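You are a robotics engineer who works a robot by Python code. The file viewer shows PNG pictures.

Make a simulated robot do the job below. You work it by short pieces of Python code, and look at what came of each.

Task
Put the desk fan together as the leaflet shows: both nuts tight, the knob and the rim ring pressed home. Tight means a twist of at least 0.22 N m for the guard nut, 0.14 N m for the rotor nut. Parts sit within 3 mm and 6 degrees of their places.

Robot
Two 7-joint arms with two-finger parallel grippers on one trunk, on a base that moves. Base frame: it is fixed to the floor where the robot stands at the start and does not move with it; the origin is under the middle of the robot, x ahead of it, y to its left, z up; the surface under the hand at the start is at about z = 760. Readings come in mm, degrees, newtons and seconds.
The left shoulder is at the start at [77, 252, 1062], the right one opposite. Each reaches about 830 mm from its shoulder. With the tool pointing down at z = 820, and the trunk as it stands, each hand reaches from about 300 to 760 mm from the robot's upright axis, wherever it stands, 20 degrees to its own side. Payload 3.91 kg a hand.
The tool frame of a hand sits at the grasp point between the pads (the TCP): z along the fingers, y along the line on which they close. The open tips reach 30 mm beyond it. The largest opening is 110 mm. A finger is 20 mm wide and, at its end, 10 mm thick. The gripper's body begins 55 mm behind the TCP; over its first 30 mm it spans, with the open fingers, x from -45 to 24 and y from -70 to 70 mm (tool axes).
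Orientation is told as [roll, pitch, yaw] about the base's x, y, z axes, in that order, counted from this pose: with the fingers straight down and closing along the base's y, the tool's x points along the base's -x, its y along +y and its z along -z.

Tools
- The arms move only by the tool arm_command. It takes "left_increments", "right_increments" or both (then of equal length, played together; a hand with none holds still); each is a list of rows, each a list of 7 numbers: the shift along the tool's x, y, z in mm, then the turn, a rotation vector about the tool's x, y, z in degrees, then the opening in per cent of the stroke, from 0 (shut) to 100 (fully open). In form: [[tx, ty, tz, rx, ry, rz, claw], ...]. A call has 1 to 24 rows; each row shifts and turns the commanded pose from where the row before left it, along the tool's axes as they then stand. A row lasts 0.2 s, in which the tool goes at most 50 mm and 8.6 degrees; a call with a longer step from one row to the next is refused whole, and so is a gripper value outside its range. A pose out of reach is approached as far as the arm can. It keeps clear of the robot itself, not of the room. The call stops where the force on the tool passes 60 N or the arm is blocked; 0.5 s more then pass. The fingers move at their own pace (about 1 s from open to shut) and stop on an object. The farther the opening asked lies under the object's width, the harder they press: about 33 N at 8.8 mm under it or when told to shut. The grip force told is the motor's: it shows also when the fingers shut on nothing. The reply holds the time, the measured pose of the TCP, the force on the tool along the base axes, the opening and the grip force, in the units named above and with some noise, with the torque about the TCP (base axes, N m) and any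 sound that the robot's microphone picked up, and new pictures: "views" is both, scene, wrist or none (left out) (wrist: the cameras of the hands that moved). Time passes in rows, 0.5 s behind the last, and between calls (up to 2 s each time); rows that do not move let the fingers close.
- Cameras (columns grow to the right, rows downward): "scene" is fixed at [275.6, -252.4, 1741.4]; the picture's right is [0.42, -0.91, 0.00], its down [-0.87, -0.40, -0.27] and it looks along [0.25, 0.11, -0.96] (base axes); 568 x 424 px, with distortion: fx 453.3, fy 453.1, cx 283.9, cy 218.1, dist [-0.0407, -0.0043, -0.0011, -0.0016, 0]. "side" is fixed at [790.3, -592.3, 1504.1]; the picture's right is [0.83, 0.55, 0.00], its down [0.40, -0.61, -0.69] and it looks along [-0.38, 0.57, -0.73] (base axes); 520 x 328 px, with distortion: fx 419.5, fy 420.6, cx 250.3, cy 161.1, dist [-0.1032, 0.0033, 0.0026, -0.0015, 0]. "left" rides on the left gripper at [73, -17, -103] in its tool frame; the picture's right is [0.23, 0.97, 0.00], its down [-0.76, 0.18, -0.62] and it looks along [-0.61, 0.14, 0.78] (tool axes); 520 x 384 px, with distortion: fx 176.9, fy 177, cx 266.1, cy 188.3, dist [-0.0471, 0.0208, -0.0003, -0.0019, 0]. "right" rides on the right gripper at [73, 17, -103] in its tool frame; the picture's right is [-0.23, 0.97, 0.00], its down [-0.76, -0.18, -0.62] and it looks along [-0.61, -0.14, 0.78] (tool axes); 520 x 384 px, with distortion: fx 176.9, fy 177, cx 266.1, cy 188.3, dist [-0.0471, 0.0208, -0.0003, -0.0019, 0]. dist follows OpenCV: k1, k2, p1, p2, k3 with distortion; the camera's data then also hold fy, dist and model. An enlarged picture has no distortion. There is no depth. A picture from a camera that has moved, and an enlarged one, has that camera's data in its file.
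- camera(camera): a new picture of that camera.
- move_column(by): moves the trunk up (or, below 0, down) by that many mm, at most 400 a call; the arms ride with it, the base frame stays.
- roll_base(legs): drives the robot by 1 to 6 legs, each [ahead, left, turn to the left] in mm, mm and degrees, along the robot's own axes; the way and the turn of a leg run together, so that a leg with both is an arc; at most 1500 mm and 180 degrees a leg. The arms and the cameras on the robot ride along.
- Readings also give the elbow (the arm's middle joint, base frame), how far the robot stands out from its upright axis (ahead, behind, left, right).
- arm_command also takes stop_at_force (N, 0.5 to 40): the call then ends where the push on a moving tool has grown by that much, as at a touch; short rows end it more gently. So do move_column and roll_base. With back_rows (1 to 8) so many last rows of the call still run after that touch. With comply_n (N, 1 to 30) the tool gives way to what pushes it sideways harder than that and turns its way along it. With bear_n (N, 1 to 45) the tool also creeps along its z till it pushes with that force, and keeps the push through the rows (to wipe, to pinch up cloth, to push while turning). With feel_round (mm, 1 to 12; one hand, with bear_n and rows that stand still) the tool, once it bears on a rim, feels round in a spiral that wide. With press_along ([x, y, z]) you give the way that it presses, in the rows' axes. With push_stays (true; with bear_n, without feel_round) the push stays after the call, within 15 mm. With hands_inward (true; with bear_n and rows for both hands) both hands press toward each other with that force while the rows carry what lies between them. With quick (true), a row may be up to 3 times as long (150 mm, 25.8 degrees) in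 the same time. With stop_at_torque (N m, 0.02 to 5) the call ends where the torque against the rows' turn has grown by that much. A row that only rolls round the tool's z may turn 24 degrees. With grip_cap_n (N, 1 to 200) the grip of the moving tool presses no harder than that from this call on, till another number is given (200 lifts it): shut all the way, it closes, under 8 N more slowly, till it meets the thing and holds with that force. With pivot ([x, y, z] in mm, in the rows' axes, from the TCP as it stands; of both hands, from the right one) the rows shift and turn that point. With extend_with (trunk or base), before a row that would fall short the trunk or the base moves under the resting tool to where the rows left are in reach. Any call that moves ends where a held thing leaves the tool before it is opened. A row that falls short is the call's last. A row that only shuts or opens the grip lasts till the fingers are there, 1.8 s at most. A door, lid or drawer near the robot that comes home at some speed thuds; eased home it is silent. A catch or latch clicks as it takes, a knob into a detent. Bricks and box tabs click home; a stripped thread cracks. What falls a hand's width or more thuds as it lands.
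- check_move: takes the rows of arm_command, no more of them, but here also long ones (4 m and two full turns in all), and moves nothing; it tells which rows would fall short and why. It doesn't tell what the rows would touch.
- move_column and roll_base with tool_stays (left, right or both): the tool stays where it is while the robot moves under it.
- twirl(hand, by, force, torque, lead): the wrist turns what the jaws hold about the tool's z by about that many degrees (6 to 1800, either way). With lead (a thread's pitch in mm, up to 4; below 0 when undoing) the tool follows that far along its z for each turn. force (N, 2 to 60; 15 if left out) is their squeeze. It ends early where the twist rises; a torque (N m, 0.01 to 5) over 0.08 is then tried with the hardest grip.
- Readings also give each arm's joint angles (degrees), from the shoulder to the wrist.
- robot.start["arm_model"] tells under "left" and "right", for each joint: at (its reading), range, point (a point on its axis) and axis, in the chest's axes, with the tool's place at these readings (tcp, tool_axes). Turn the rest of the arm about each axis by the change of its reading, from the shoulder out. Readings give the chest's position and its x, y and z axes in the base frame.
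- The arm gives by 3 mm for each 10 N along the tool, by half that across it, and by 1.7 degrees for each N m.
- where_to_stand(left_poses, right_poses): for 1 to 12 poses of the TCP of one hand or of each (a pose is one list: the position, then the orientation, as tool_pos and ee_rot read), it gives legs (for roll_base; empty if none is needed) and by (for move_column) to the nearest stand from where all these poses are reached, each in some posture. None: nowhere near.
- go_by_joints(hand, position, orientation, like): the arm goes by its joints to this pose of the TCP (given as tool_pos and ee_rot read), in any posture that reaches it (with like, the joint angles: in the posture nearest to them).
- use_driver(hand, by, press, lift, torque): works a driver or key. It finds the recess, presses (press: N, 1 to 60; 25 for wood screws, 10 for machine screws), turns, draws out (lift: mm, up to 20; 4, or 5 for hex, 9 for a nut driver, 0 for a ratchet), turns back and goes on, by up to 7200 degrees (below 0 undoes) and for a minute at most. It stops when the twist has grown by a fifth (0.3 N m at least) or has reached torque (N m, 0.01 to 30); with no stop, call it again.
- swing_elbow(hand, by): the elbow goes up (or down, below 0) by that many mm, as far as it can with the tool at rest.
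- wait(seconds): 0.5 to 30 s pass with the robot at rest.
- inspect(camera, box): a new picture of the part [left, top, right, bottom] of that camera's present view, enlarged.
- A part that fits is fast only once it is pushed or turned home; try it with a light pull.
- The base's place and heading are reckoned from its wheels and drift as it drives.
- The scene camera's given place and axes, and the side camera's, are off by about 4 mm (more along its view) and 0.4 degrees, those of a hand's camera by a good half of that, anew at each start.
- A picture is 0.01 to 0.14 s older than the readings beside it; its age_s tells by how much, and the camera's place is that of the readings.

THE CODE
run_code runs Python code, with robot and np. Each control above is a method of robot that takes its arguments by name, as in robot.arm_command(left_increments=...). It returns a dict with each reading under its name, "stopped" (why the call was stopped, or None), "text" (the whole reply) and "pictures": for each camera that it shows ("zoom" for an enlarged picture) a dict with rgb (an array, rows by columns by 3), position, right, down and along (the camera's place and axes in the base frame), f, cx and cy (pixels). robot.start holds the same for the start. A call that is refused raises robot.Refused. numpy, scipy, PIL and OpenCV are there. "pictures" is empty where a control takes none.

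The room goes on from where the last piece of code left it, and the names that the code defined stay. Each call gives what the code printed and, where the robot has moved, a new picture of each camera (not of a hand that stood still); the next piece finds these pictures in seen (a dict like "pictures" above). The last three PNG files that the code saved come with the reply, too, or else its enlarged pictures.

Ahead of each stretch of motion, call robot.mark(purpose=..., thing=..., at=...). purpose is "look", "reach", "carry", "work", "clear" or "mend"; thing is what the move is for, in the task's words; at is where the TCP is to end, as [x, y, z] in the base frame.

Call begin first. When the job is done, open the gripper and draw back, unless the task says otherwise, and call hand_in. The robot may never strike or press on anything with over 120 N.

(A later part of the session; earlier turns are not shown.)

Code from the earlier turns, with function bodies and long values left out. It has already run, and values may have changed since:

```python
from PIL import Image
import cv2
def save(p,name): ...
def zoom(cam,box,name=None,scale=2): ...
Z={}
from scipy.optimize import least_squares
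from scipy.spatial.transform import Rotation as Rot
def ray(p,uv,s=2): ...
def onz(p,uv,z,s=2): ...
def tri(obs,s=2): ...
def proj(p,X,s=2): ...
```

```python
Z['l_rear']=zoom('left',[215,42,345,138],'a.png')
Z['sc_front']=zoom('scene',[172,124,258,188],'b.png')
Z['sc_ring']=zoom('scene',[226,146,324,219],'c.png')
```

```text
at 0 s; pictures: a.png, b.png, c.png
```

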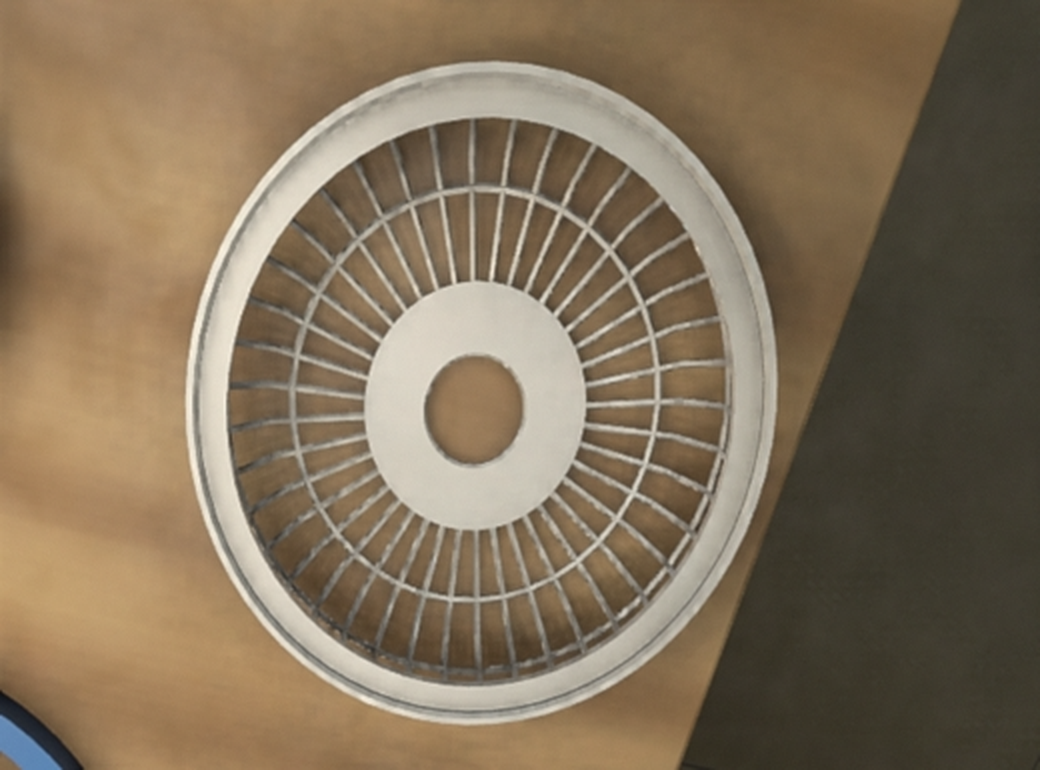

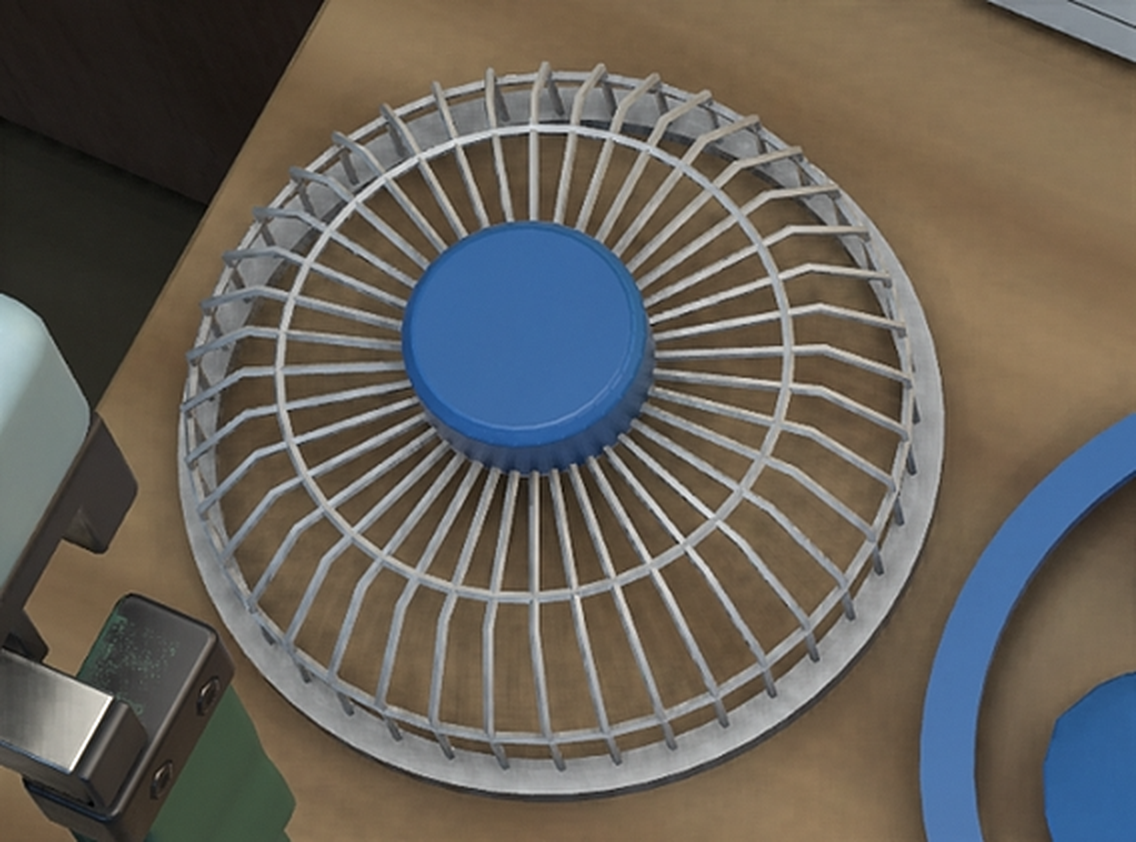

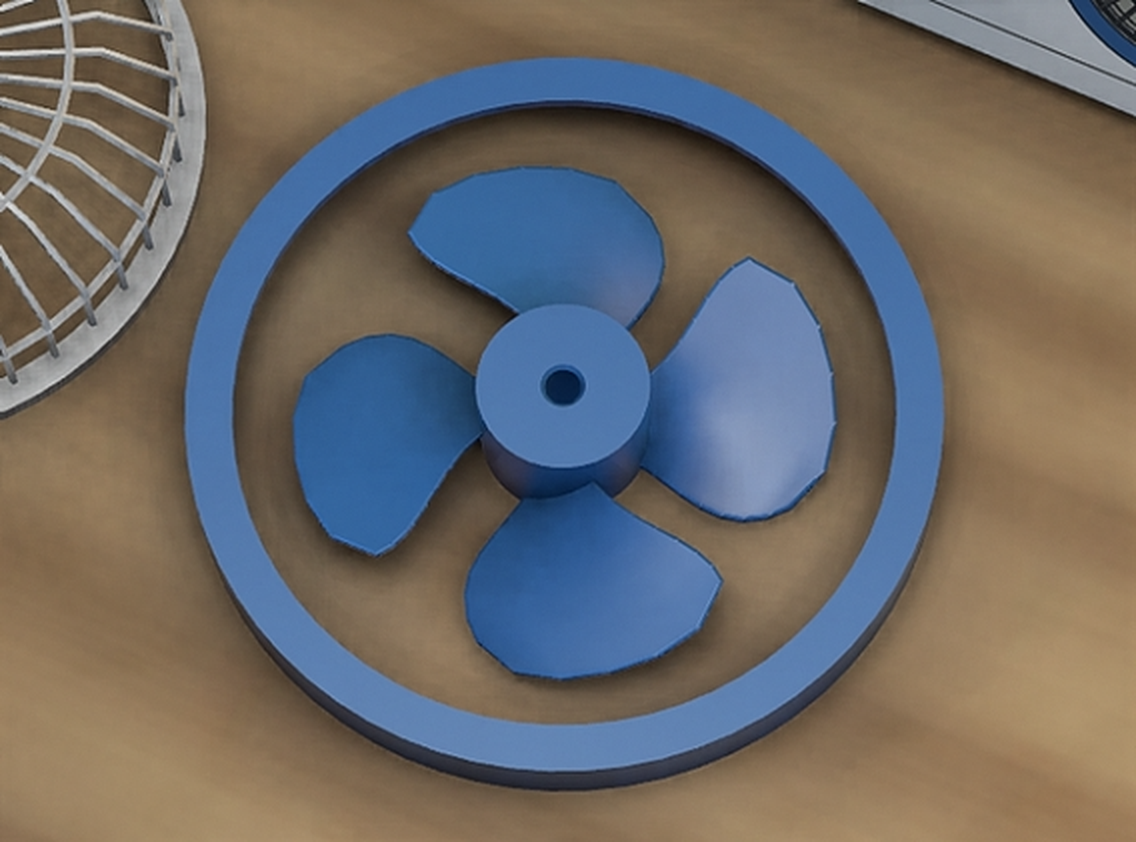

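```python
def fitcirc(obs,x0,fixz=None):
    # obs: list of (pic, [uv...], s) ; horizontal circle
    def res(x):
        z=fixz if fixz is not None else x[2]
        out=[]
        for p,uvs,s in obs:
            for uv in uvs:
                X=onz(p,uv,z,s); out.append(np.hypot(X[0]-x[0],X[1]-x[1])-x[3])
        out.append((x[2]-z)*1e-3)
        return np.array(out)
    r=least_squares(res,x0); return r.x,np.abs(r.fun).max()
def ext(l,t,r_,b): # extreme points given as full points
    return [l,t,r_,b]
print('ring top outer',fitcirc([(Z['sc_ring'],[(185,415),(565,57),(944,410),(565,771)],2),(Z['si_ring'],[(160,305),(480,44),(831,340),(515,587)],2)],[560,-110,775,75]))
print('ring top inner',fitcirc([(Z['sc_ring'],[(233,415),(565,100),(895,410),(565,724)],2),(Z['si_ring'],[(203,295),(480,75),(788,330),(515,549)],2)],[560,-110,775,75]))
print('ring bottom outer',fitcirc([(Z['sc_ring'],[(565,790),(400,757),(750,745)],2),(Z['si_ring'],[(515,622),(340,577),(700,573)],2)],[560,-110,775,75]))
print('hub top',fitcirc([(Z['sc_ring'],[(476,386),(563,304),(650,386),(563,467)],2),(Z['si_ring'],[(421,268),(499,208),(577,270),(499,331)],2)],[560,-110,775,15]))
print('hub hole',fitcirc([(Z['sc_ring'],[(541,386),(563,365),(585,386),(563,406)],2),(Z['si_ring'],[(480,268),(499,253),(518,269),(499,284)],2)],[560,-110,775,5]))
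print('cap top',fitcirc([(Z['sc_front'],[(414,330),(522,226),(630,325),(522,428)],2),(Z['si_front'],[(458,190),(552,130),(647,200),(552,265)],2)],[560,30,800,20]))
print('front flange top',fitcirc([(Z['sc_front'],[(178,440),(944,425),(560,793)],2),(Z['si_front'],[(186,320),(858,385),(570,607)],2)],[560,30,765,70]))
print('rear rim top',fitcirc([(Z['l_rear'],[(186,410),(495,61),(777,385),(478,723)],2),(Z['si_rear'],[(162,290),(505,64),(866,300),(520,546)],2)],[400,50,800,70]))
print('rear flange inner',fitcirc([(Z['l_rear'],[(229,410),(490,117),(732,395),(478,685)],2),(Z['si_rear'],[(208,305),(505,104),(817,315),(520,521)],2)],[400,50,800,70]))
print('rear plate',fitcirc([(Z['l_rear'],[(364,408),(478,281),(586,403),(474,530)],2),(Z['si_rear'],[(368,405),(505,311),(646,408),(508,504)],2)],[400,50,760,30]))
print('rear hole',fitcirc([(Z['l_rear'],[(424,410),(476,353),(525,407),(474,465)],2),(Z['si_rear'],[(444,405),(507,362),(571,406),(508,451)],2)],[400,50,760,15]))
print('orange top',fitcirc([(Z['sc_small'],[(470,1070),(578,960),(688,1070),(580,1181)],3),(Z['si_small'],[(170,142),(243,83),(315,140),(242,197)],2)],[350,-220,775,22]))
print('orange in',fitcirc([(Z['sc_small'],[(514,1070),(578,1005),(643,1070),(580,1135)],3),(Z['si_small'],[(199,140),(243,105),(284,138),(242,173)],2)],[350,-220,775,12]))
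print('black',fitcirc([(Z['sc_small'],[(783,612),(854,543),(924,612),(854,680)],3),(Z['si_small'],[(445,337),(495,294),(545,337),(495,378)],2)],[450,-240,775,12]))
print('knob',fitcirc([(Z['sc_small'],[(1003,165),(1058,112),(1114,165),(1058,217)],3),(Z['si_small'],[(752,520),(792,484),(833,520),(792,556)],2)],[550,-240,775,12]))
print('motor top',fitcirc([(Z['sc_base'],[(301,365),(474,192),(647,362),(474,534)],2),(Z['si_base'],[(342,202),(459,118),(576,200),(459,287)],2),(Z['l_base'],[(157,400),(275,263),(507,530),(395,667)],2)],[413,-118,860,30]))
print('base top',fitcirc([(Z['sc_base'],[(520,129),(843,460),(520,796)],2),(Z['si_base'],[(243,425),(700,420),(470,600)],2),(Z['l_base'],[(435,69),(806,500),(610,751)],2)],[413,-118,780,60]))
print('boss',fitcirc([(Z['sc_base'],[(391,352),(470,273),(549,350),(470,425)],2),(Z['si_base'],[(404,175),(508,175),(456,208)],2)],[413,-118,875,12]))
print('collar',fitcirc([(Z['sc_base'],[(424,340),(509,340),(466,381)],2),(Z['si_base'],[(426,146),(483,146),(454,165)],2)],[413,-118,880,6]))
```

```text
ring top outer (array([593.1 , -84.33, 780.24,  74.4 ]), np.float64(0.9636427529638212))
ring top inner (array([593.18, -84.17, 780.07,  64.95]), np.float64(0.9189436692536361))
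ring bottom outer (array([592.95, -83.76, 763.32,  72.91]), np.float64(0.3880178555059359))
hub top (array([593.22, -84.22, 791.66,  16.97]), np.float64(1.1800542502598788))
hub hole (array([593.16, -84.25, 791.78,   4.28]), np.float64(0.9477565830480708))
cap top (array([593.01,  70.23, 813.73,  18.5 ]), np.float64(1.2937401916085598))
front flange top (array([592.63,  70.14, 769.4 ,  67.46]), np.float64(1.1459858109865735))
rear rim top (array([420.08,  64.27, 798.88,  71.21]), np.float64(0.29179327375173614))
rear flange inner (array([420.02,  64.2 , 796.02,  61.55]), np.float64(0.5212243951553432))
rear plate (array([420.17,  64.13, 767.24,  28.81]), np.float64(0.3987337484904572))
rear hole (array([420.06,  64.12, 767.04,  13.14]), np.float64(0.2069201380140111))
orange top (array([ 365.82, -237.4 ,  779.66,   21.01]), np.float64(1.0080868686424118))
orange in (array([ 365.66, -237.46,  779.88,   12.41]), np.float64(0.9090396152747147))
black (array([ 469.23, -250.04,  779.83,   13.82]), np.float64(0.9904599515097701))
knob (array([ 570.15, -251.49,  779.35,   10.95]), np.float64(1.0443660292756523))
motor top (array([ 413.98, -118.17,  864.2 ,   27.04]), np.float64(1.2036012671531822))
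base top (array([ 413.86, -118.09,  786.54,   56.78]), np.float64(1.0454464154713392))
boss (array([ 414.57, -119.17,  876.25,   12.06]), np.float64(0.747752307603859))
collar (array([ 414.23, -119.22,  884.15,    6.39]), np.float64(0.5991860524403831))
at 0 s; pictures: none, as the robot has not moved
```

```python
Z['l_shaft']=zoom('left',[130,52,170,82],'a.png')
Z['si_shaft']=zoom('side',[200,141,250,172],'b.png')
zoom('scene',[366,72,390,92],'c.png')
print(Z['l_shaft']['f'],Z['si_shaft']['f'])
```

```text
2192.1 4355.7
at 0 s; pictures: a.png, b.png, c.png
```

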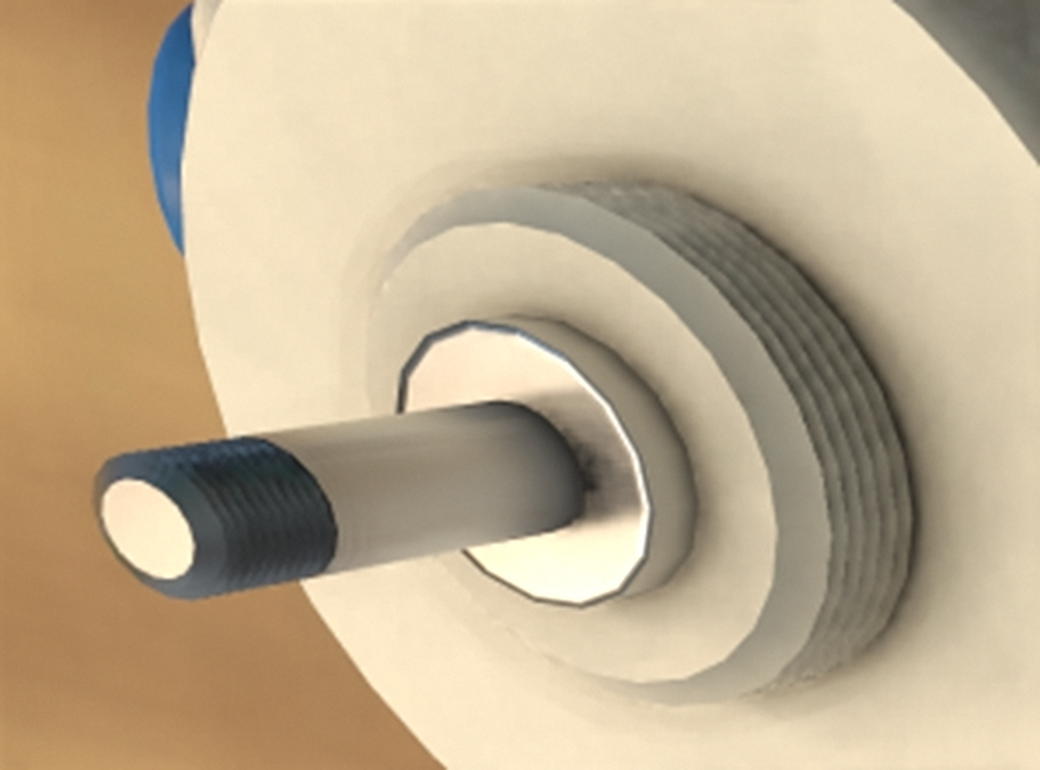

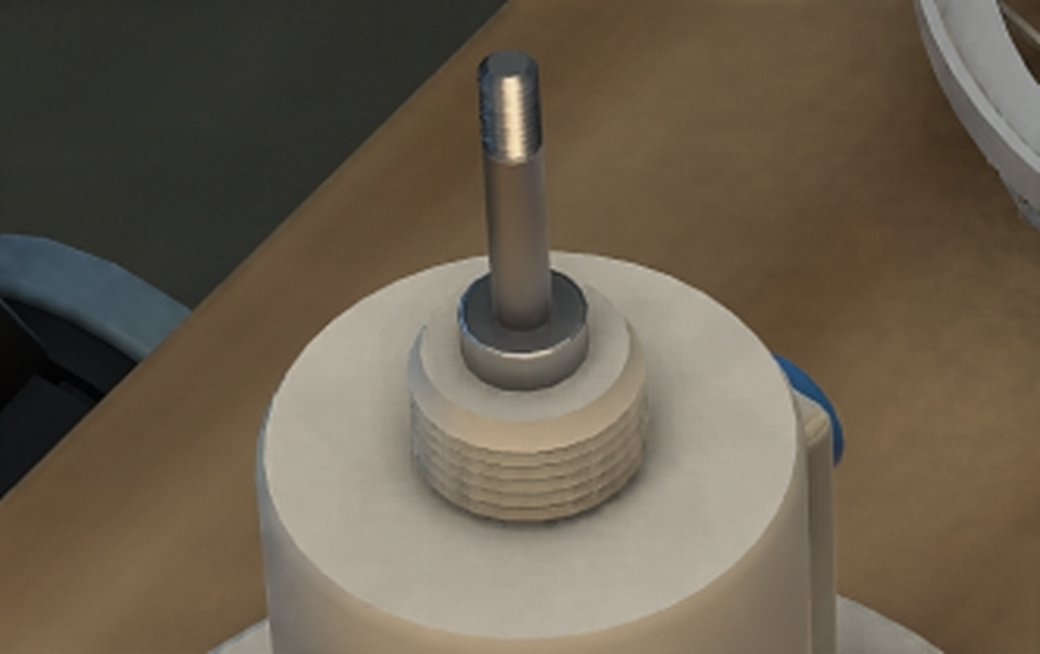

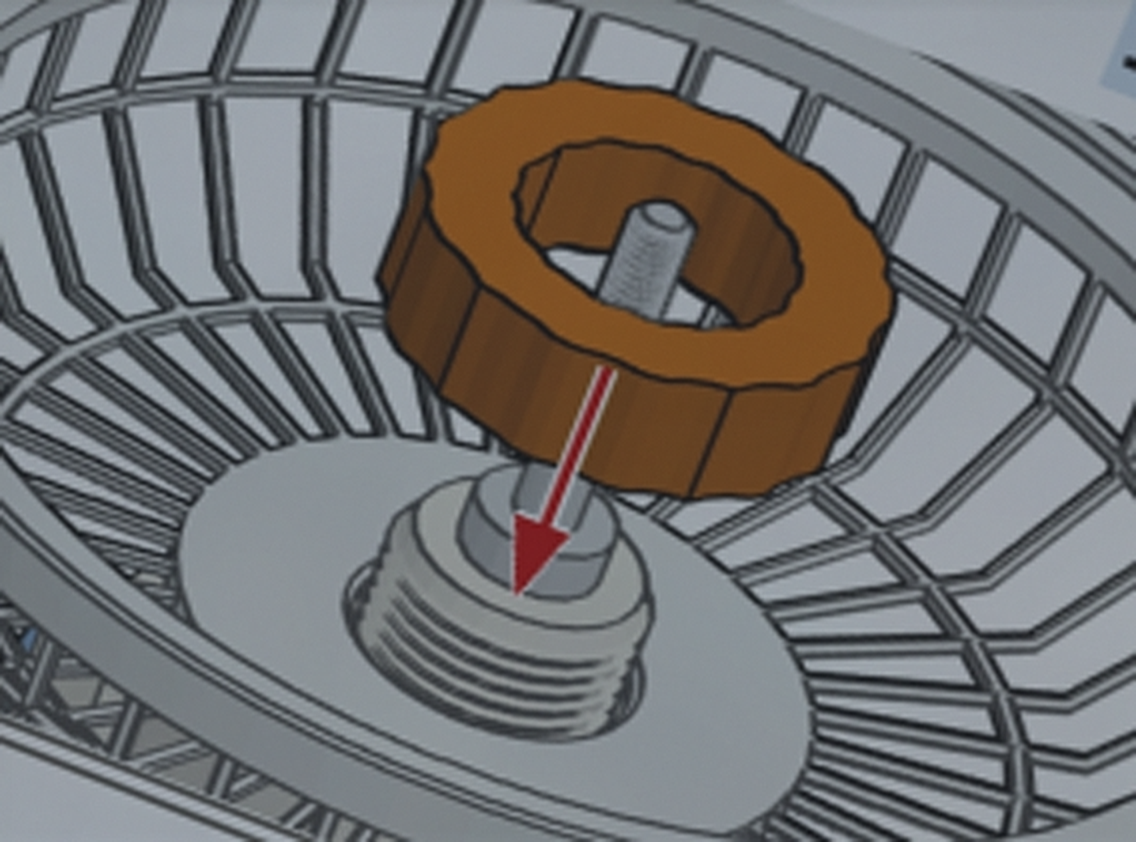

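```python
from scipy.ndimage import map_coordinates, gaussian_filter
CE={c:np.zeros(6) for c in ['scene','side','left','right']}
def corr(p,e=None):
    e=CE[p['cam']] if e is None else e
    R=np.c_[p['right'],p['down'],p['along']].astype(float)
    U,_,Vt=np.linalg.svd(R);R=U@Vt
    q=dict(p);q['position']=np.array(p['position'])+R@e[:3]
    R2=R@Rot.from_rotvec(np.radians(e[3:])).as_matrix()
    q['right'],q['down'],q['along']=R2.T
    return q
_zoom=zoom
def zoom(cam,box,name=None,scale=2):
    p=_zoom(cam,[int(round(b)) for b in box],name,scale);p['cam']=cam;return p
for k in Z: Z[k]['cam']={'sc':'scene','si':'side','l':'left','r':'right'}[k.split('_')[0]]
def full(cam):
    p=robot.camera(camera=cam)['pictures'][cam];p['cam']=cam;return p
def circ(c,n=72,a0=0,a1=360,nrm=None):
    t=np.radians(np.linspace(a0,a1,n,endpoint=False))
    P=np.c_[c[3]*np.cos(t),c[3]*np.sin(t),0*t]
    if nrm is not None:
        nrm=np.array(nrm)/np.linalg.norm(nrm);ax=np.cross([0,0,1],nrm);s=np.linalg.norm(ax)
        if s>1e-9: P=Rot.from_rotvec(ax/s*np.arcsin(s)).apply(P)
    return P+np.array(c[:3])
def zoomat(cam,c,name=None,scale=2,m=1.3,pf=None):
    pf=pf or full(cam);uv=proj(corr(pf),circ(c),1)
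    H,W=pf['rgb'].shape[:2]
    lo=uv.min(0);hi=uv.max(0);ce=(lo+hi)/2;h=np.maximum((hi-lo)/2*m,6)
    w=max(h[0],h[1]*W/H);hh=w*H/W
    box=[max(0,ce[0]-w),max(0,ce[1]-hh),min(W,ce[0]+w),min(H,ce[1]+hh)]
    return zoom(cam,box,name,scale)
def edges(p,c,w=5,n=72,a0=0,a1=360,sig=1.0,nrm=None,thr=2.0):
    q=corr(p);img=gaussian_filter(np.asarray(p['rgb'],float),(sig,sig,0));H,W=img.shape[:2]
    def once(uv,nr,w):
        out=[]
        ts=np.arange(-w,w+.01,.25)
        for a,b in zip(uv,nr):
            pts=a+ts[:,None]*b
            if pts.min()<1 or pts[:,0].max()>W-2 or pts[:,1].max()>H-2: continue
            v=np.stack([map_coordinates(img[...,k],[pts[:,1],pts[:,0]],order=1) for k in range(3)],1)
            g=np.linalg.norm(np.gradient(gaussian_filter(v,(2,0)),axis=0),axis=1)*4
            i=g.argmax()
            if 1<i<len(ts)-2 and g[i]>thr:
                d=(g[i-1]-g[i+1])/(2*(g[i-1]-2*g[i]+g[i+1])+1e-9)
                out.append(a+(ts[i]+d*.25)*b)
        return np.array(out).reshape(-1,2)
    uv=proj(q,circ(c,n,a0,a1,nrm),1);uv2=proj(q,circ(c,n,a0+.5,a1+.5,nrm),1)
    t=uv2-uv;t/=np.linalg.norm(t,axis=1)[:,None];nr=np.c_[t[:,1],-t[:,0]]
    return once(uv,nr,w)
def rays(p,uv):
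    q=corr(p) if 'cam' in p else p
    xy=np.c_[(uv[:,0]-q['cx'])/q['f'],(uv[:,1]-q['cy'])/q.get('fy',q['f']),np.ones(len(uv))]
    return np.array(q['position']),xy@np.array([q['right'],q['down'],q['along']])
def fit1(p,uv,c,free=(0,1,3)):
    o,d=rays(p,uv);c=np.array(c,float)
    def res(x):
        cc=c.copy();cc[list(free)]=x
        X=o+d*((cc[2]-o[2])/d[:,2])[:,None];return np.hypot(X[:,0]-cc[0],X[:,1]-cc[1])-cc[3]
    r=least_squares(res,c[list(free)],loss='cauchy',f_scale=.15);c[list(free)]=r.x
    return c,r.fun
def track(p,c,ws=(10,5,3),free=(0,1,3),**kw):
    c=np.array(c,float)
    for i,w in enumerate(ws):
        uv=edges(p,c,w,**kw);c,f=fit1(p,uv,c,free if i>0 else [k for k in free if k!=3])
    keep=np.abs(f)<max(.3,2.5*np.median(np.abs(f)))
    return c,uv[keep]
def draw(p,circs=(),pts=(),name='a.png',s=2,ret=False):
    im=cv2.resize(np.asarray(p['rgb']).astype(np.uint8),None,fx=s,fy=s,interpolation=cv2.INTER_CUBIC)
    q=corr(p)
    for c in circs:
        P=circ(c,120) if np.ndim(c)==1 else c
        for u in proj(q,P,s): cv2.circle(im,(int(round(u[0])),int(round(u[1]))),1,(255,0,0),-1)
    for uv in pts:
        for u in uv: cv2.circle(im,(int(round((u[0]+.5)*s-.5)),int(round((u[1]+.5)*s-.5))),2,(0,255,0),-1)
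    if ret: return im
    Image.fromarray(im).save(name)
def sheet(ims,name,cols=3,size=(520,385)):
    rows=(len(ims)+cols-1)//cols
    S=Image.new('RGB',(cols*size[0],rows*size[1]))
    for i,im in enumerate(ims):
        I=Image.fromarray(im);I.thumbnail(size,Image.LANCZOS);S.paste(I,((i%cols)*size[0],(i//cols)*size[1]))
    S.save(name)
C={'ring_o':[593.1,-84.3,780.2,74.4],'hub':[593.2,-84.2,791.7,17],'orange_o':[365.8,-237.4,779.7,21],'motor':[414,-118.2,864.2,27],
   'rear_o':[420.1,64.3,798.9,71.2],'rear_p':[420.1,64.1,767.2,28.8],'knob':[570.1,-251.5,779.4,11],'black':[469.2,-250,779.8,13.8],'cap':[593,70.2,813,20]}
F={c:full(c) for c in CE}
P0={};ims=[]
for k,cams in [('ring_o',['scene','side','right']),('hub',['scene','side','right']),('motor',['scene','side','left','right']),('orange_o',['scene','side']),('rear_p',['side','left']),('rear_o',['side','left']),('knob',['scene','side','right','left']),('black',['scene','side','right','left'])]:
    for cam in cams:
        p=zoomat(cam,C[k],m=1.6 if C[k][3]<40 else 1.15,pf=F[cam]);P0[k,cam]=p
        ims.append(draw(p,[C[k]],ret=True))
sheet(ims[:12],'a.png',4,(420,311));sheet(ims[12:],'b.png',4,(420,311))
```

```text
at 0 s; pictures: a.png, b.png
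```

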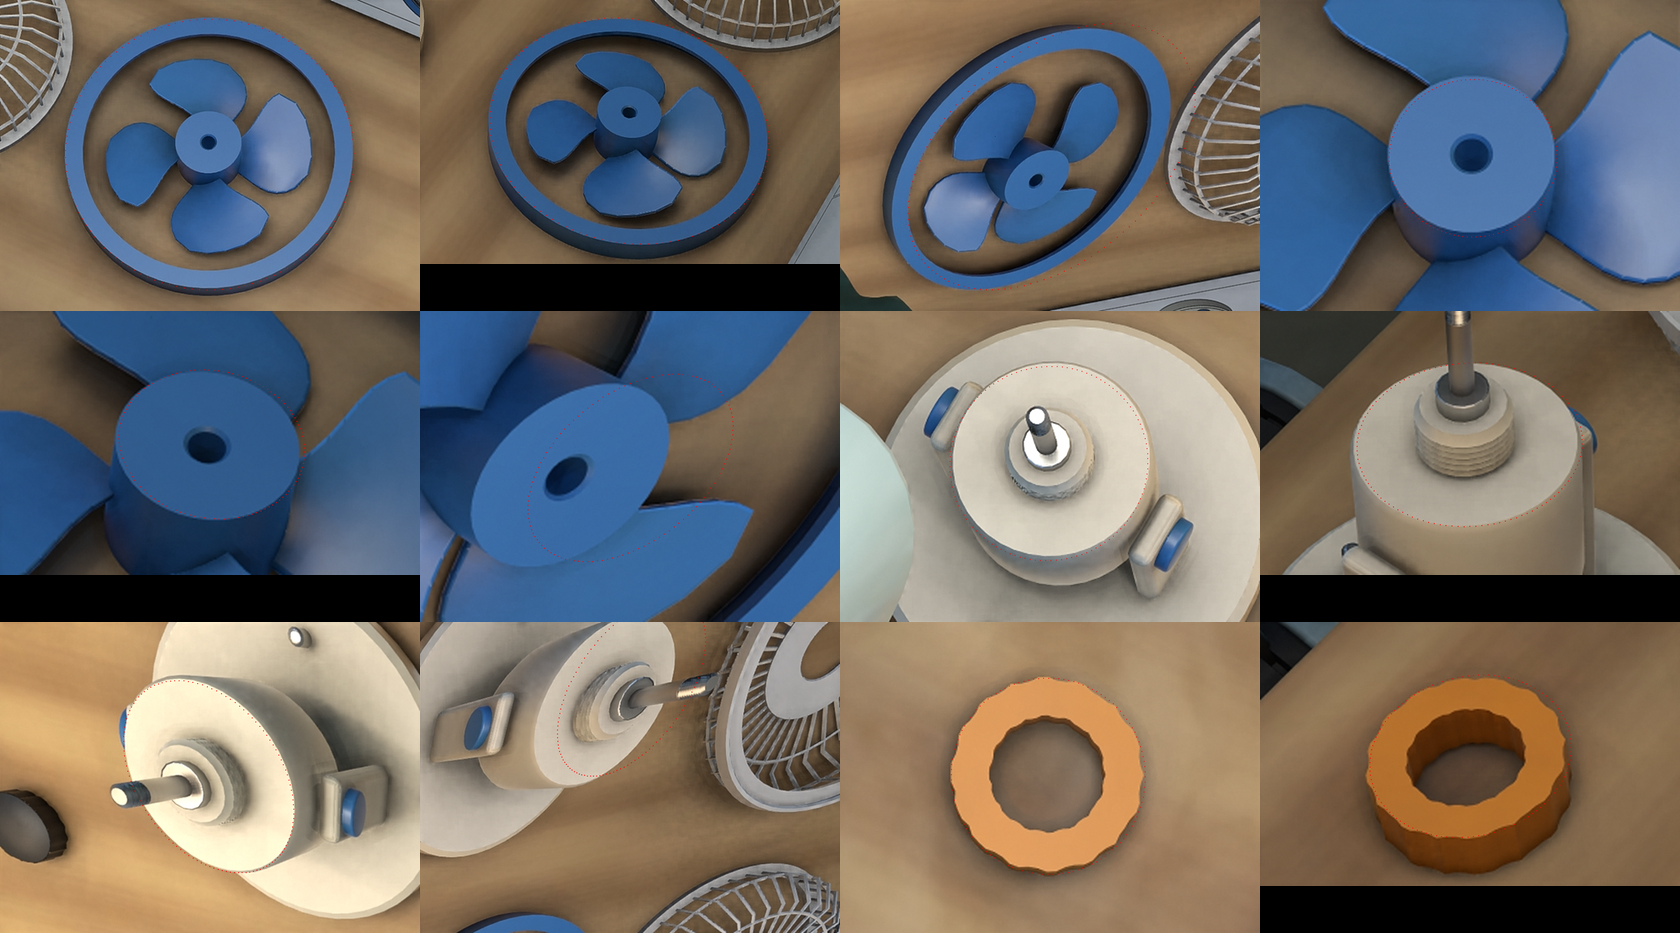

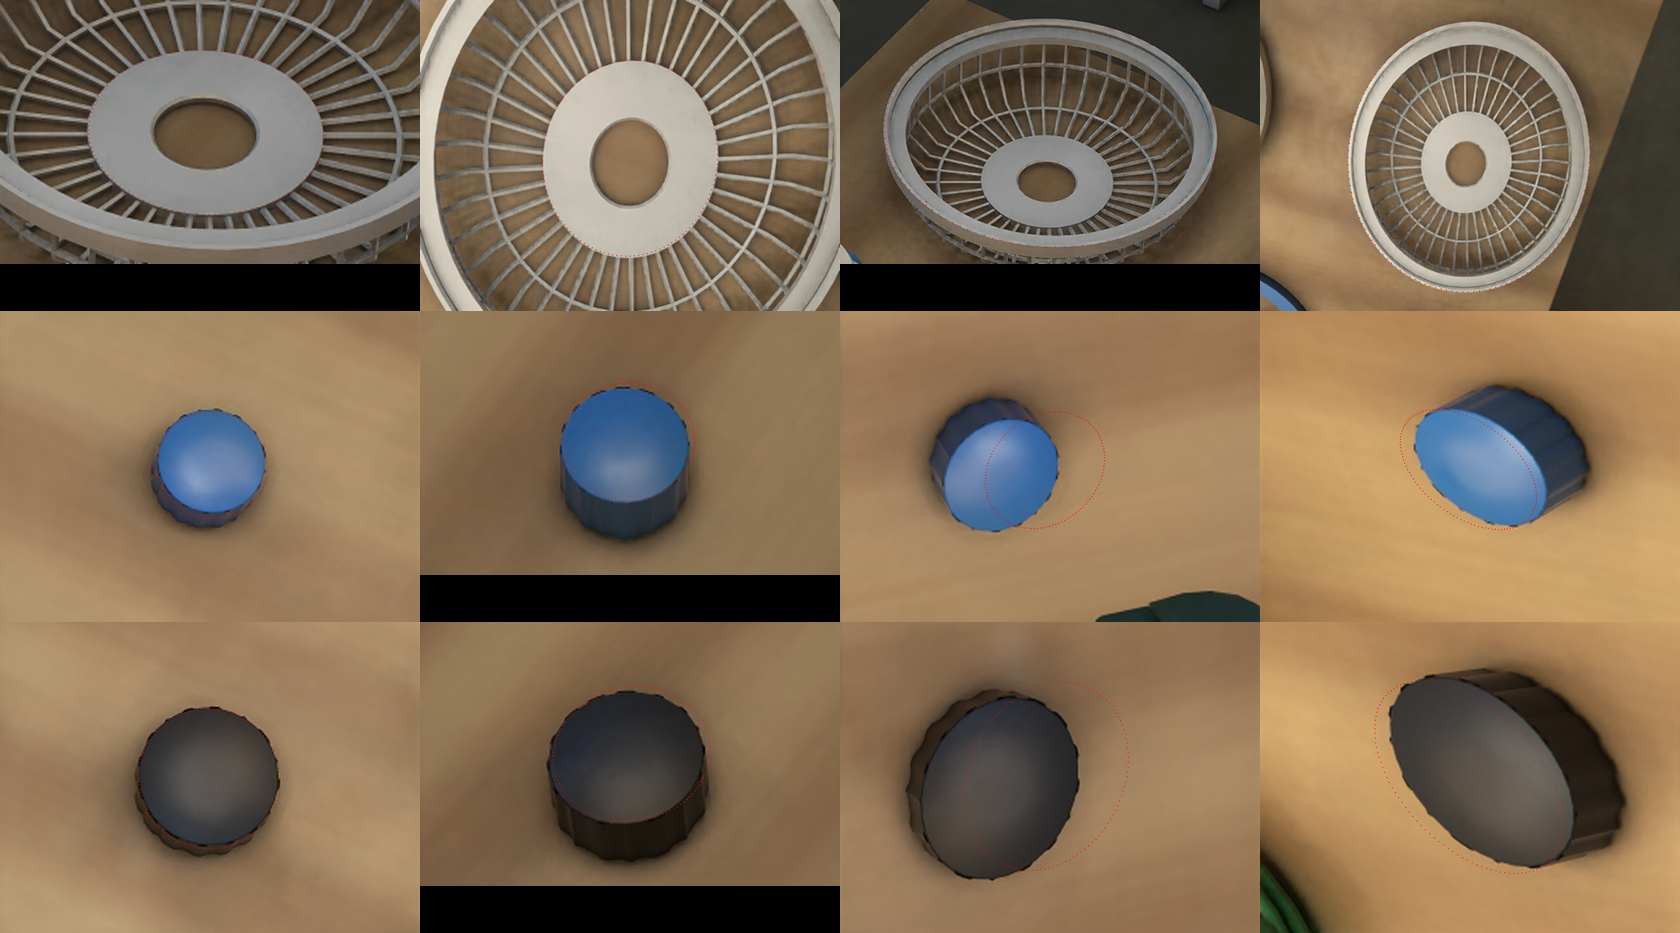

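```python
sc=420/520
init={}
for key in P0: init[key]=list(C[key[0]])
for key,uv in {('hub','right'):(148,164),('motor','right'):(184,78),('knob','right'):(161,164),('black','right'):(160,166),('knob','left'):(220,156),('black','left'):(222,150)}.items():
    X=onz(P0[key],np.array(uv)/sc,C[key[0]][2],1);init[key][:2]=X[:2]
init['ring_o','right'][:2]=np.array(init['hub','right'][:2])
OBS=[];ims=[]
for key,p in P0.items():
    ws=(10,5,3) if C[key[0]][3]<40 else (7,4,2)
    c,uv=track(p,init[key],ws=ws)
    print(key,c,len(uv));OBS.append((key[0],p,uv));ims.append(draw(p,[c],[uv],ret=True))
sheet(ims[:12],'a.png',4,(420,311));sheet(ims[12:],'b.png',4,(420,311))
```

```text
('ring_o', 'scene') [593.72 -83.5  780.2   74.37] 72
('ring_o', 'side') [592.57 -85.13 780.2   74.31] 72
('ring_o', 'right') [591.71 -95.08 780.2   73.18] 71
('hub', 'scene') [593.83 -83.5  791.7   16.88] 72
('hub', 'side') [592.68 -84.95 791.7   16.88] 72
('hub', 'right') [592.09 -94.72 791.7   16.62] 72
('motor', 'scene') [ 415.27 -118.33  864.2    26.84] 72
('motor', 'side') [ 413.19 -118.75  864.2    26.85] 69
('motor', 'left') [ 413.36 -117.84  864.2    26.94] 69
('motor', 'right') [ 415.58 -128.09  864.2    26.38] 56
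('orange_o', 'scene') [ 365.94 -236.87  779.7    20.54] 72
('orange_o', 'side') [ 365.2  -238.24  779.7    20.59] 72
('rear_p', 'side') [420.01  63.84 767.2   28.84] 72
('rear_p', 'left') [420.52  64.38 767.2   28.9 ] 72
('rear_o', 'side') [419.86  64.07 798.9   71.2 ] 72
('rear_o', 'left') [420.44  64.34 798.9   71.32] 72
('knob', 'scene') [ 570.91 -250.96  779.4    10.68] 72
('knob', 'side') [ 569.84 -252.51  779.4    10.61] 71
('knob', 'right') [ 569.29 -259.53  779.4    10.55] 71
('knob', 'left') [ 569.18 -249.27  779.4    10.64] 70
('black', 'scene') [ 469.73 -249.7   779.8    13.59] 64
('black', 'side') [ 468.69 -251.06  779.8    13.56] 70
('black', 'right') [ 469.11 -258.05  779.8    13.54] 72
('black', 'left') [ 467.89 -247.77  779.8    13.46] 67
at 0 s; pictures: a.png, b.png
```

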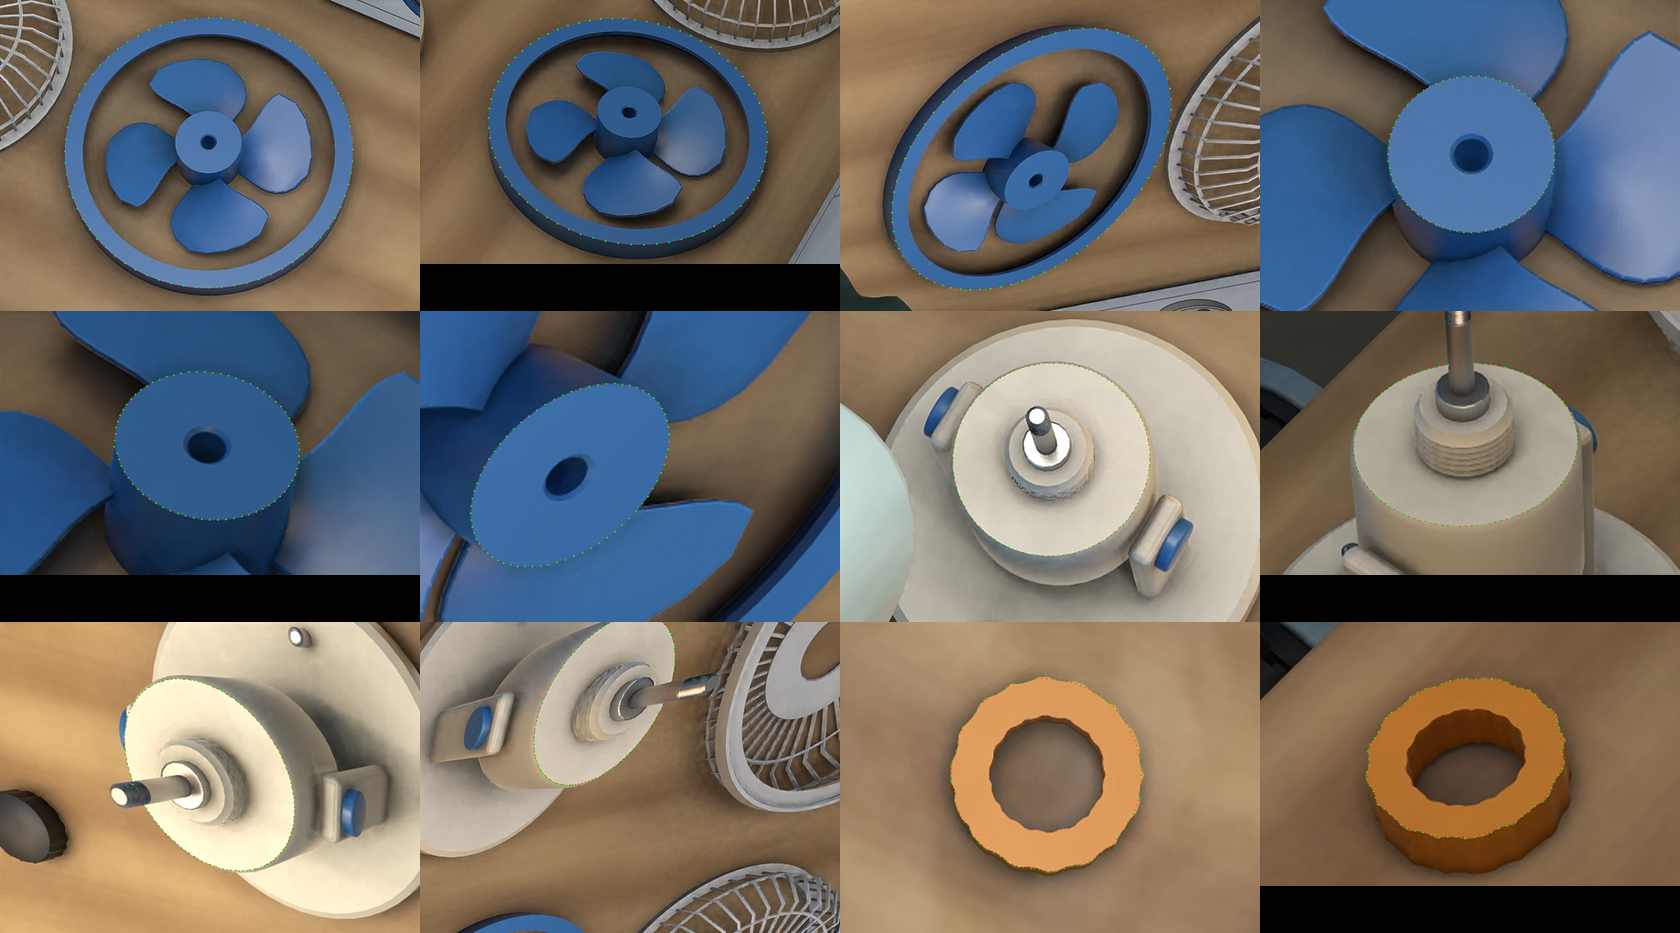

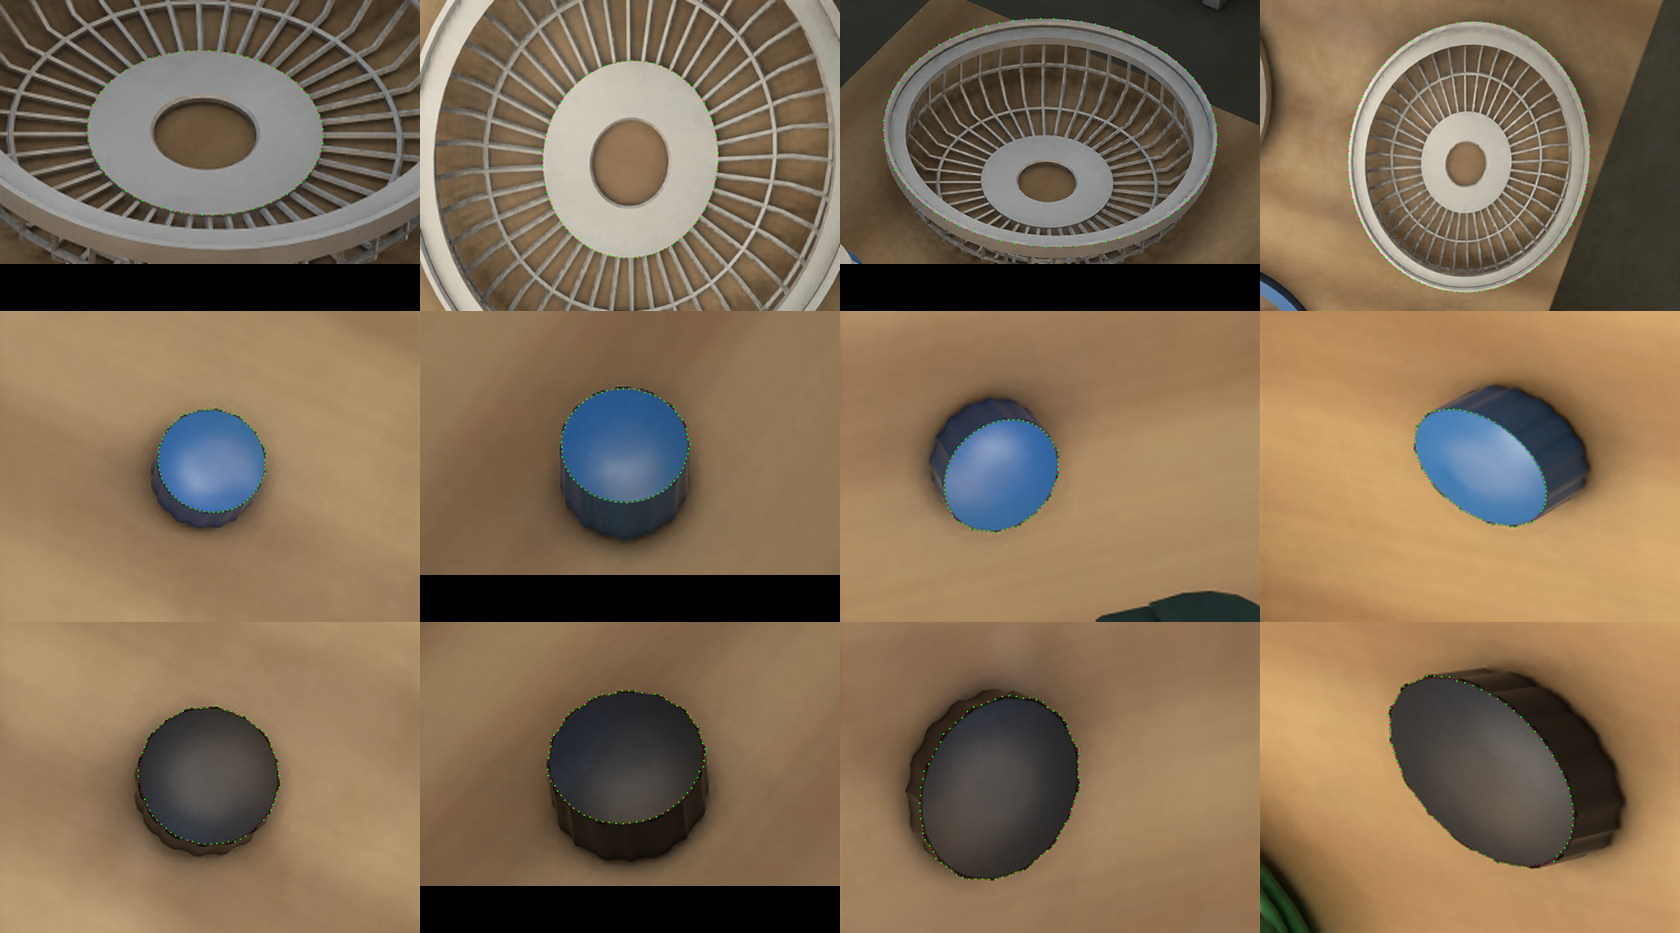

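```python
from scipy.sparse import lil_matrix
CAMS=['scene','side','left','right']
PRI={'scene':[3,3,6,.3,.3,.3],'side':[3,3,6,.3,.3,.3],'left':[1.8,1.8,3,.2,.2,.2],'right':[1.8,1.8,3,.2,.2,.2]}
EXTRA=[]
def bundle(verbose=True):
    keys=sorted({o[0] for o in OBS});ki={k:i for i,k in enumerate(keys)}
    hand=[i for i,o in enumerate(OBS) if o[1]['cam'] in('left','right')];hi={j:i for i,j in enumerate(hand)}
    x0=np.r_[np.concatenate([CE[c] for c in CAMS]),np.concatenate([C[k] for k in keys]),np.zeros(6*len(hand))]
    n0=24+4*len(keys)
    pre=[]
    for k,p,uv in OBS:
        R=np.c_[p['right'],p['down'],p['along']].astype(float);U,_,Vt=np.linalg.svd(R)
        uv=uv[::max(1,len(uv)//30)]
        pre.append((np.array(p['position'],float),U@Vt,np.c_[(uv[:,0]-p['cx'])/p['f'],(uv[:,1]-p['cy'])/p['f'],np.ones(len(uv))]))
    ps=np.array([.15,.15,.15,.04,.04,.04])
    def res(x,parts=False):
        out=[]
        for j,(k,p,_) in enumerate(OBS):
            o,R,xy=pre[j];e=x[6*CAMS.index(p['cam']):][:6]
            if j in hi: e=e+x[n0+6*hi[j]:][:6]
            c=x[24+4*ki[k]:][:4]
            o=o+R@e[:3];d=xy@(R@Rot.from_rotvec(np.radians(e[3:])).as_matrix()).T
            X=o+d*((c[2]-o[2])/d[:,2])[:,None]
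            r=(np.hypot(X[:,0]-c[0],X[:,1]-c[1])-c[3])/.35
            out.append(r/np.sqrt(np.sqrt(1+r*r)))
        if parts: return out
        for i,c in enumerate(CAMS): out.append(x[6*i:6*i+6]/PRI[c])
        out.append((x[n0:].reshape(-1,6)/ps).ravel())
        Cx={k:x[24+4*ki[k]:][:4] for k in keys}
        for f in EXTRA: out.append(np.atleast_1d(f(Cx)))
        return np.concatenate(out)
    r=least_squares(res,x0,max_nfev=30)
    cov=np.linalg.inv(r.jac.T@r.jac);sd=np.sqrt(np.diag(cov))
    for i,c in enumerate(CAMS):
        CE[c]=r.x[6*i:6*i+6].copy()
        if verbose: print(c,CE[c],'+-',sd[6*i:6*i+6])
    for k in keys:
        C[k]=r.x[24+4*ki[k]:][:4].copy()
        if verbose: print(k,C[k],'+-',sd[24+4*ki[k]:][:4])
    if verbose:
        print('rms',[round(float(np.sqrt(np.mean(a**2))*.35),2) for a in res(r.x,True)])
        print('pose noise',np.abs(r.x[n0:].reshape(-1,6)).max(0))
bundle()
print([ (P0[k]['position'],P0[k]['along']) for k in P0 if k[1]=='right'])
```

```text
scene [ 0.13  2.06 -2.08  0.01  0.05  0.04] +- [1.95 1.69 3.09 0.09 0.12 0.12]
side [ 0.01  2.07 -3.12 -0.03  0.04 -0.04] +- [1.77 1.97 3.14 0.07 0.09 0.1 ]
left [-1.24 -0.29  1.47  0.04 -0.05  0.08] +- [1.56 1.33 1.8  0.13 0.11 0.11]
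right [ 2.07  0.11 -3.05  0.05  0.32  0.08] +- [1.39 1.31 1.74 0.1  0.11 0.12]
black [ 469.15 -251.58  775.13   13.68] +- [1.49 1.31 2.69 0.07]
hub [594.06 -84.49 787.53  16.99] +- [1.76 1.43 2.66 0.09]
knob [ 571.01 -252.97  774.75   10.74] +- [1.68 1.34 2.7  0.06]
motor [ 414.12 -119.54  861.74   26.98] +- [1.44 1.29 2.35 0.13]
orange_o [ 364.81 -238.65  774.63   20.72] +- [1.47 1.3  2.71 0.11]
rear_o [421.34  63.26 797.06  71.42] +- [1.58 1.78 2.61 0.35]
rear_p [421.39  63.26 765.02  28.95] +- [1.59 1.8  2.75 0.15]
ring_o [593.96 -84.52 775.81  74.83] +- [1.77 1.45 2.71 0.36]
rms [0.06, 0.05, 0.07, 0.03, 0.04, 0.03, 0.04, 0.05, 0.09, 0.06, 0.19, 0.19, 0.07, 0.03, 0.06, 0.04, 0.09, 0.09, 0.09, 0.11, 0.14, 0.13, 0.17, 0.14]
pose noise [0.03 0.02 0.03 0.01 0.02 0.01]
[(array([ 399.3, -346.7, 1186. ]), array([ 0.61, -0.14, -0.78])), (array([ 399.3, -346.7, 1186. ]), array([ 0.61, -0.14, -0.78])), (array([ 399.3, -346.7, 1186. ]), array([ 0.61, -0.14, -0.78])), (array([ 399.3, -346.7, 1186. ]), array([ 0.61, -0.14, -0.78])), (array([ 399.3, -346.7, 1186. ]), array([ 0.61, -0.14, -0.78]))]
at 0 s; pictures: none, as the robot has not moved
```

```python
cZ={k:corr(v) for k,v in Z.items()}
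def T(*obs): 
    X,e=tri([(cZ[k],uv) for k,uv in obs]);return X,e
print('shaft tip',T(('sc_base',(448,288)),('si_shaft',(508,64)),('l_shaft',(147,528))))
print('collar',T(('sc_base',(466,337)),('si_shaft',(523,310)),('l_shaft',(524,463))))
print('pin',T(('sc_base',(369,669)),('l_base',(508,181))))
def onaxis(p,uv,xy,r=0,s=2):
    # height at which the ray meets the vertical cylinder of radius r (near side) about xy
    o,d=ray(p,uv,s);a=d[:2]@d[:2];b=2*d[:2]@(o[:2]-xy);c=(o[:2]-xy)@(o[:2]-xy)-r*r
    D=b*b-4*a*c;t=(-b-np.sqrt(max(D,0)))/(2*a);return o+t*d
ax=C['motor'][:2]
print('boss chamfer low',onaxis(cZ['si_shaft'],(528,451),ax,12),'boss top',onaxis(cZ['si_shaft'],(526,420),ax,10.3),'boss bottom',onaxis(cZ['si_shaft'],(528,521),ax,12))
print('thread start',onaxis(cZ['si_shaft'],(513,164),ax,3))
print('motor bottom',onaxis(cZ['si_base'],(463,417),ax,27))
print('base bottom',onaxis(cZ['si_base'],(470,651),ax,60),'base chamfer',onaxis(cZ['si_base'],(470,616),ax,60))
print('base top',fitcirc([(cZ['sc_base'],[(520,129),(843,460),(520,796)],2),(cZ['si_base'],[(243,425),(700,420),(470,600)],2),(cZ['l_base'],[(435,69),(806,500),(610,751)],2)],[413,-118,780,60]))
print('base out',fitcirc([(cZ['sc_base'],[(520,116),(862,460),(520,815)],2),(cZ['si_base'],[(230,425),(713,420),(470,616)],2),(cZ['l_base'],[(430,47),(822,500),(610,765)],2)],[413,-118,780,60]))
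print('post R top',T(('sc_base',(659,485)),('si_base',(370,334))))
print('post L top',onz(cZ['sc_base'],(308,286),848),onz(cZ['l_base'],(581,535),848))
print('orange bottom',onaxis(cZ['si_small'],(243,222),C['orange_o'][:2],21))
print('knob bottom',onaxis(cZ['si_small'],(792,577),C['knob'][:2],11))
print('black bottom',onaxis(cZ['si_small'],(495,401),C['black'][:2],14))
print('ring bottom',onaxis(cZ['si_ring'],(515,622),C['ring_o'][:2],74.8))
print('ring in',fitcirc([(cZ['sc_ring'],[(233,415),(565,100),(895,410),(565,724)],2),(cZ['si_ring'],[(203,295),(480,75),(788,330),(515,549)],2)],[560,-110,775,75]))
print('cap top',fitcirc([(cZ['sc_front'],[(414,330),(522,226),(630,325),(522,428)],2),(cZ['si_front'],[(458,190),(552,130),(647,200),(552,265)],2)],[560,30,800,20]))
print('front flange top',fitcirc([(cZ['sc_front'],[(178,440),(944,425),(560,793)],2),(cZ['si_front'],[(186,320),(858,385),(570,607)],2)],[560,30,765,70]))
print('front ring1',fitcirc([(cZ['sc_front'],[(279,365),(535,128),(788,360),(535,597)],2),(cZ['si_front'],[(322,220),(540,87),(766,260),(560,405)],2)],[590,70,795,45]))
print('front ring2',fitcirc([(cZ['sc_front'],[(189,410),(560,75),(908,400),(545,741)],2),(cZ['si_front'],[(217,275),(846,345),(565,541)],2)],[590,70,775,65]))
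print('rear in',fitcirc([(cZ['l_rear'],[(229,410),(490,117),(732,395),(478,685)],2),(cZ['si_rear'],[(208,305),(505,104),(817,315),(520,521)],2)],[400,50,800,70]))
print('rear rim bottom',onaxis(cZ['si_rear'],(520,570),C['rear_o'][:2],71.4))
print('rear hole',fitcirc([(cZ['l_rear'],[(424,410),(476,353),(525,407),(474,465)],2),(cZ['si_rear'],[(444,405),(507,362),(571,406),(508,451)],2)],[400,50,760,15]))
for a,b in [((749,258),(664,209)),((722,580),(627,452)),((376,555),(321,392)),((408,233),(370,156)),((594,483),(517,359))]:
    X,e=T(('sc_ring',a),('si_ring',b));d=X[:2]-C['hub'][:2];print('blade',X,e,np.hypot(*d),np.degrees(np.arctan2(d[1],d[0])))
```

```text
shaft tip (array([ 414.06, -119.48,  915.04]), array([0.16, 0.16, 0.17]))
collar (array([ 414.06, -119.52,  880.64]), array([0.07, 0.14, 0.12]))
pin (array([ 371.31, -115.52,  791.91]), array([0.12, 0.12]))
boss chamfer low [ 421.39 -129.09  872.92] boss top [ 420.32 -127.77  875.62] boss bottom [ 421.04 -129.35  862.68]
thread start [ 415.99 -121.89  904.28]
motor bottom [ 429.47 -141.76  815.59]
base bottom [ 448.57 -168.67  767.45] base chamfer [ 449.02 -168.35  781.33]
base top (array([ 414.07, -119.24,  782.94,   56.87]), np.float64(0.29404731372446946))
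base out (array([ 414.14, -119.43,  781.07,   59.97]), np.float64(0.2106398641987326))
post R top (array([ 411.4 , -151.78,  843.51]), array([0.08, 0.08]))
post L top [416.42 -88.17 848.  ] [415.2 -85.2 848. ]
orange bottom [ 377.6  -255.3   762.23]
knob bottom [ 576.89 -262.27  764.33]
black bottom [ 477.19 -263.04  763.75]
ring bottom [ 634.67 -147.28  762.13]
ring in (array([594.02, -84.47, 775.87,  65.36]), np.float64(0.12710269198640844))
cap top (array([593.84,  70.65, 810.23,  18.59]), np.float64(0.39047735597076283))
front flange top (array([593.83,  70.58, 765.7 ,  68.  ]), np.float64(0.0585372978023031))
front ring1 (array([593.69,  70.62, 797.43,  43.88]), np.float64(0.13028818931048392))
front ring2 (array([593.6 ,  70.66, 779.57,  63.09]), np.float64(0.21009276740304017))
rear in (array([421.17,  63.32, 794.01,  61.72]), np.float64(0.4949080425250827))
rear rim bottom [460.05   3.27 790.38]
rear hole (array([421.22,  63.25, 764.93,  13.18]), np.float64(0.36843075977799344))
blade [ 622.94 -105.19  844.18] [13.82 13.82] 35.53974495315787 -35.62282600647167
blade [ 610.27 -101.54  733.84] [29.52 29.52] 23.53137422857135 -46.4587319725091
blade [560.4  -63.69 702.01] [17.26 17.26] 39.56136888169778 148.29146545977122
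blade [578.6  -73.77 825.97] [26.55 26.55] 18.80729224148734 145.25247369377624
blade [595.44 -86.72 751.96] [7.9 7.9] 2.630612235574246 -58.27496476494739
at 0 s; pictures: none, as the robot has not moved
```

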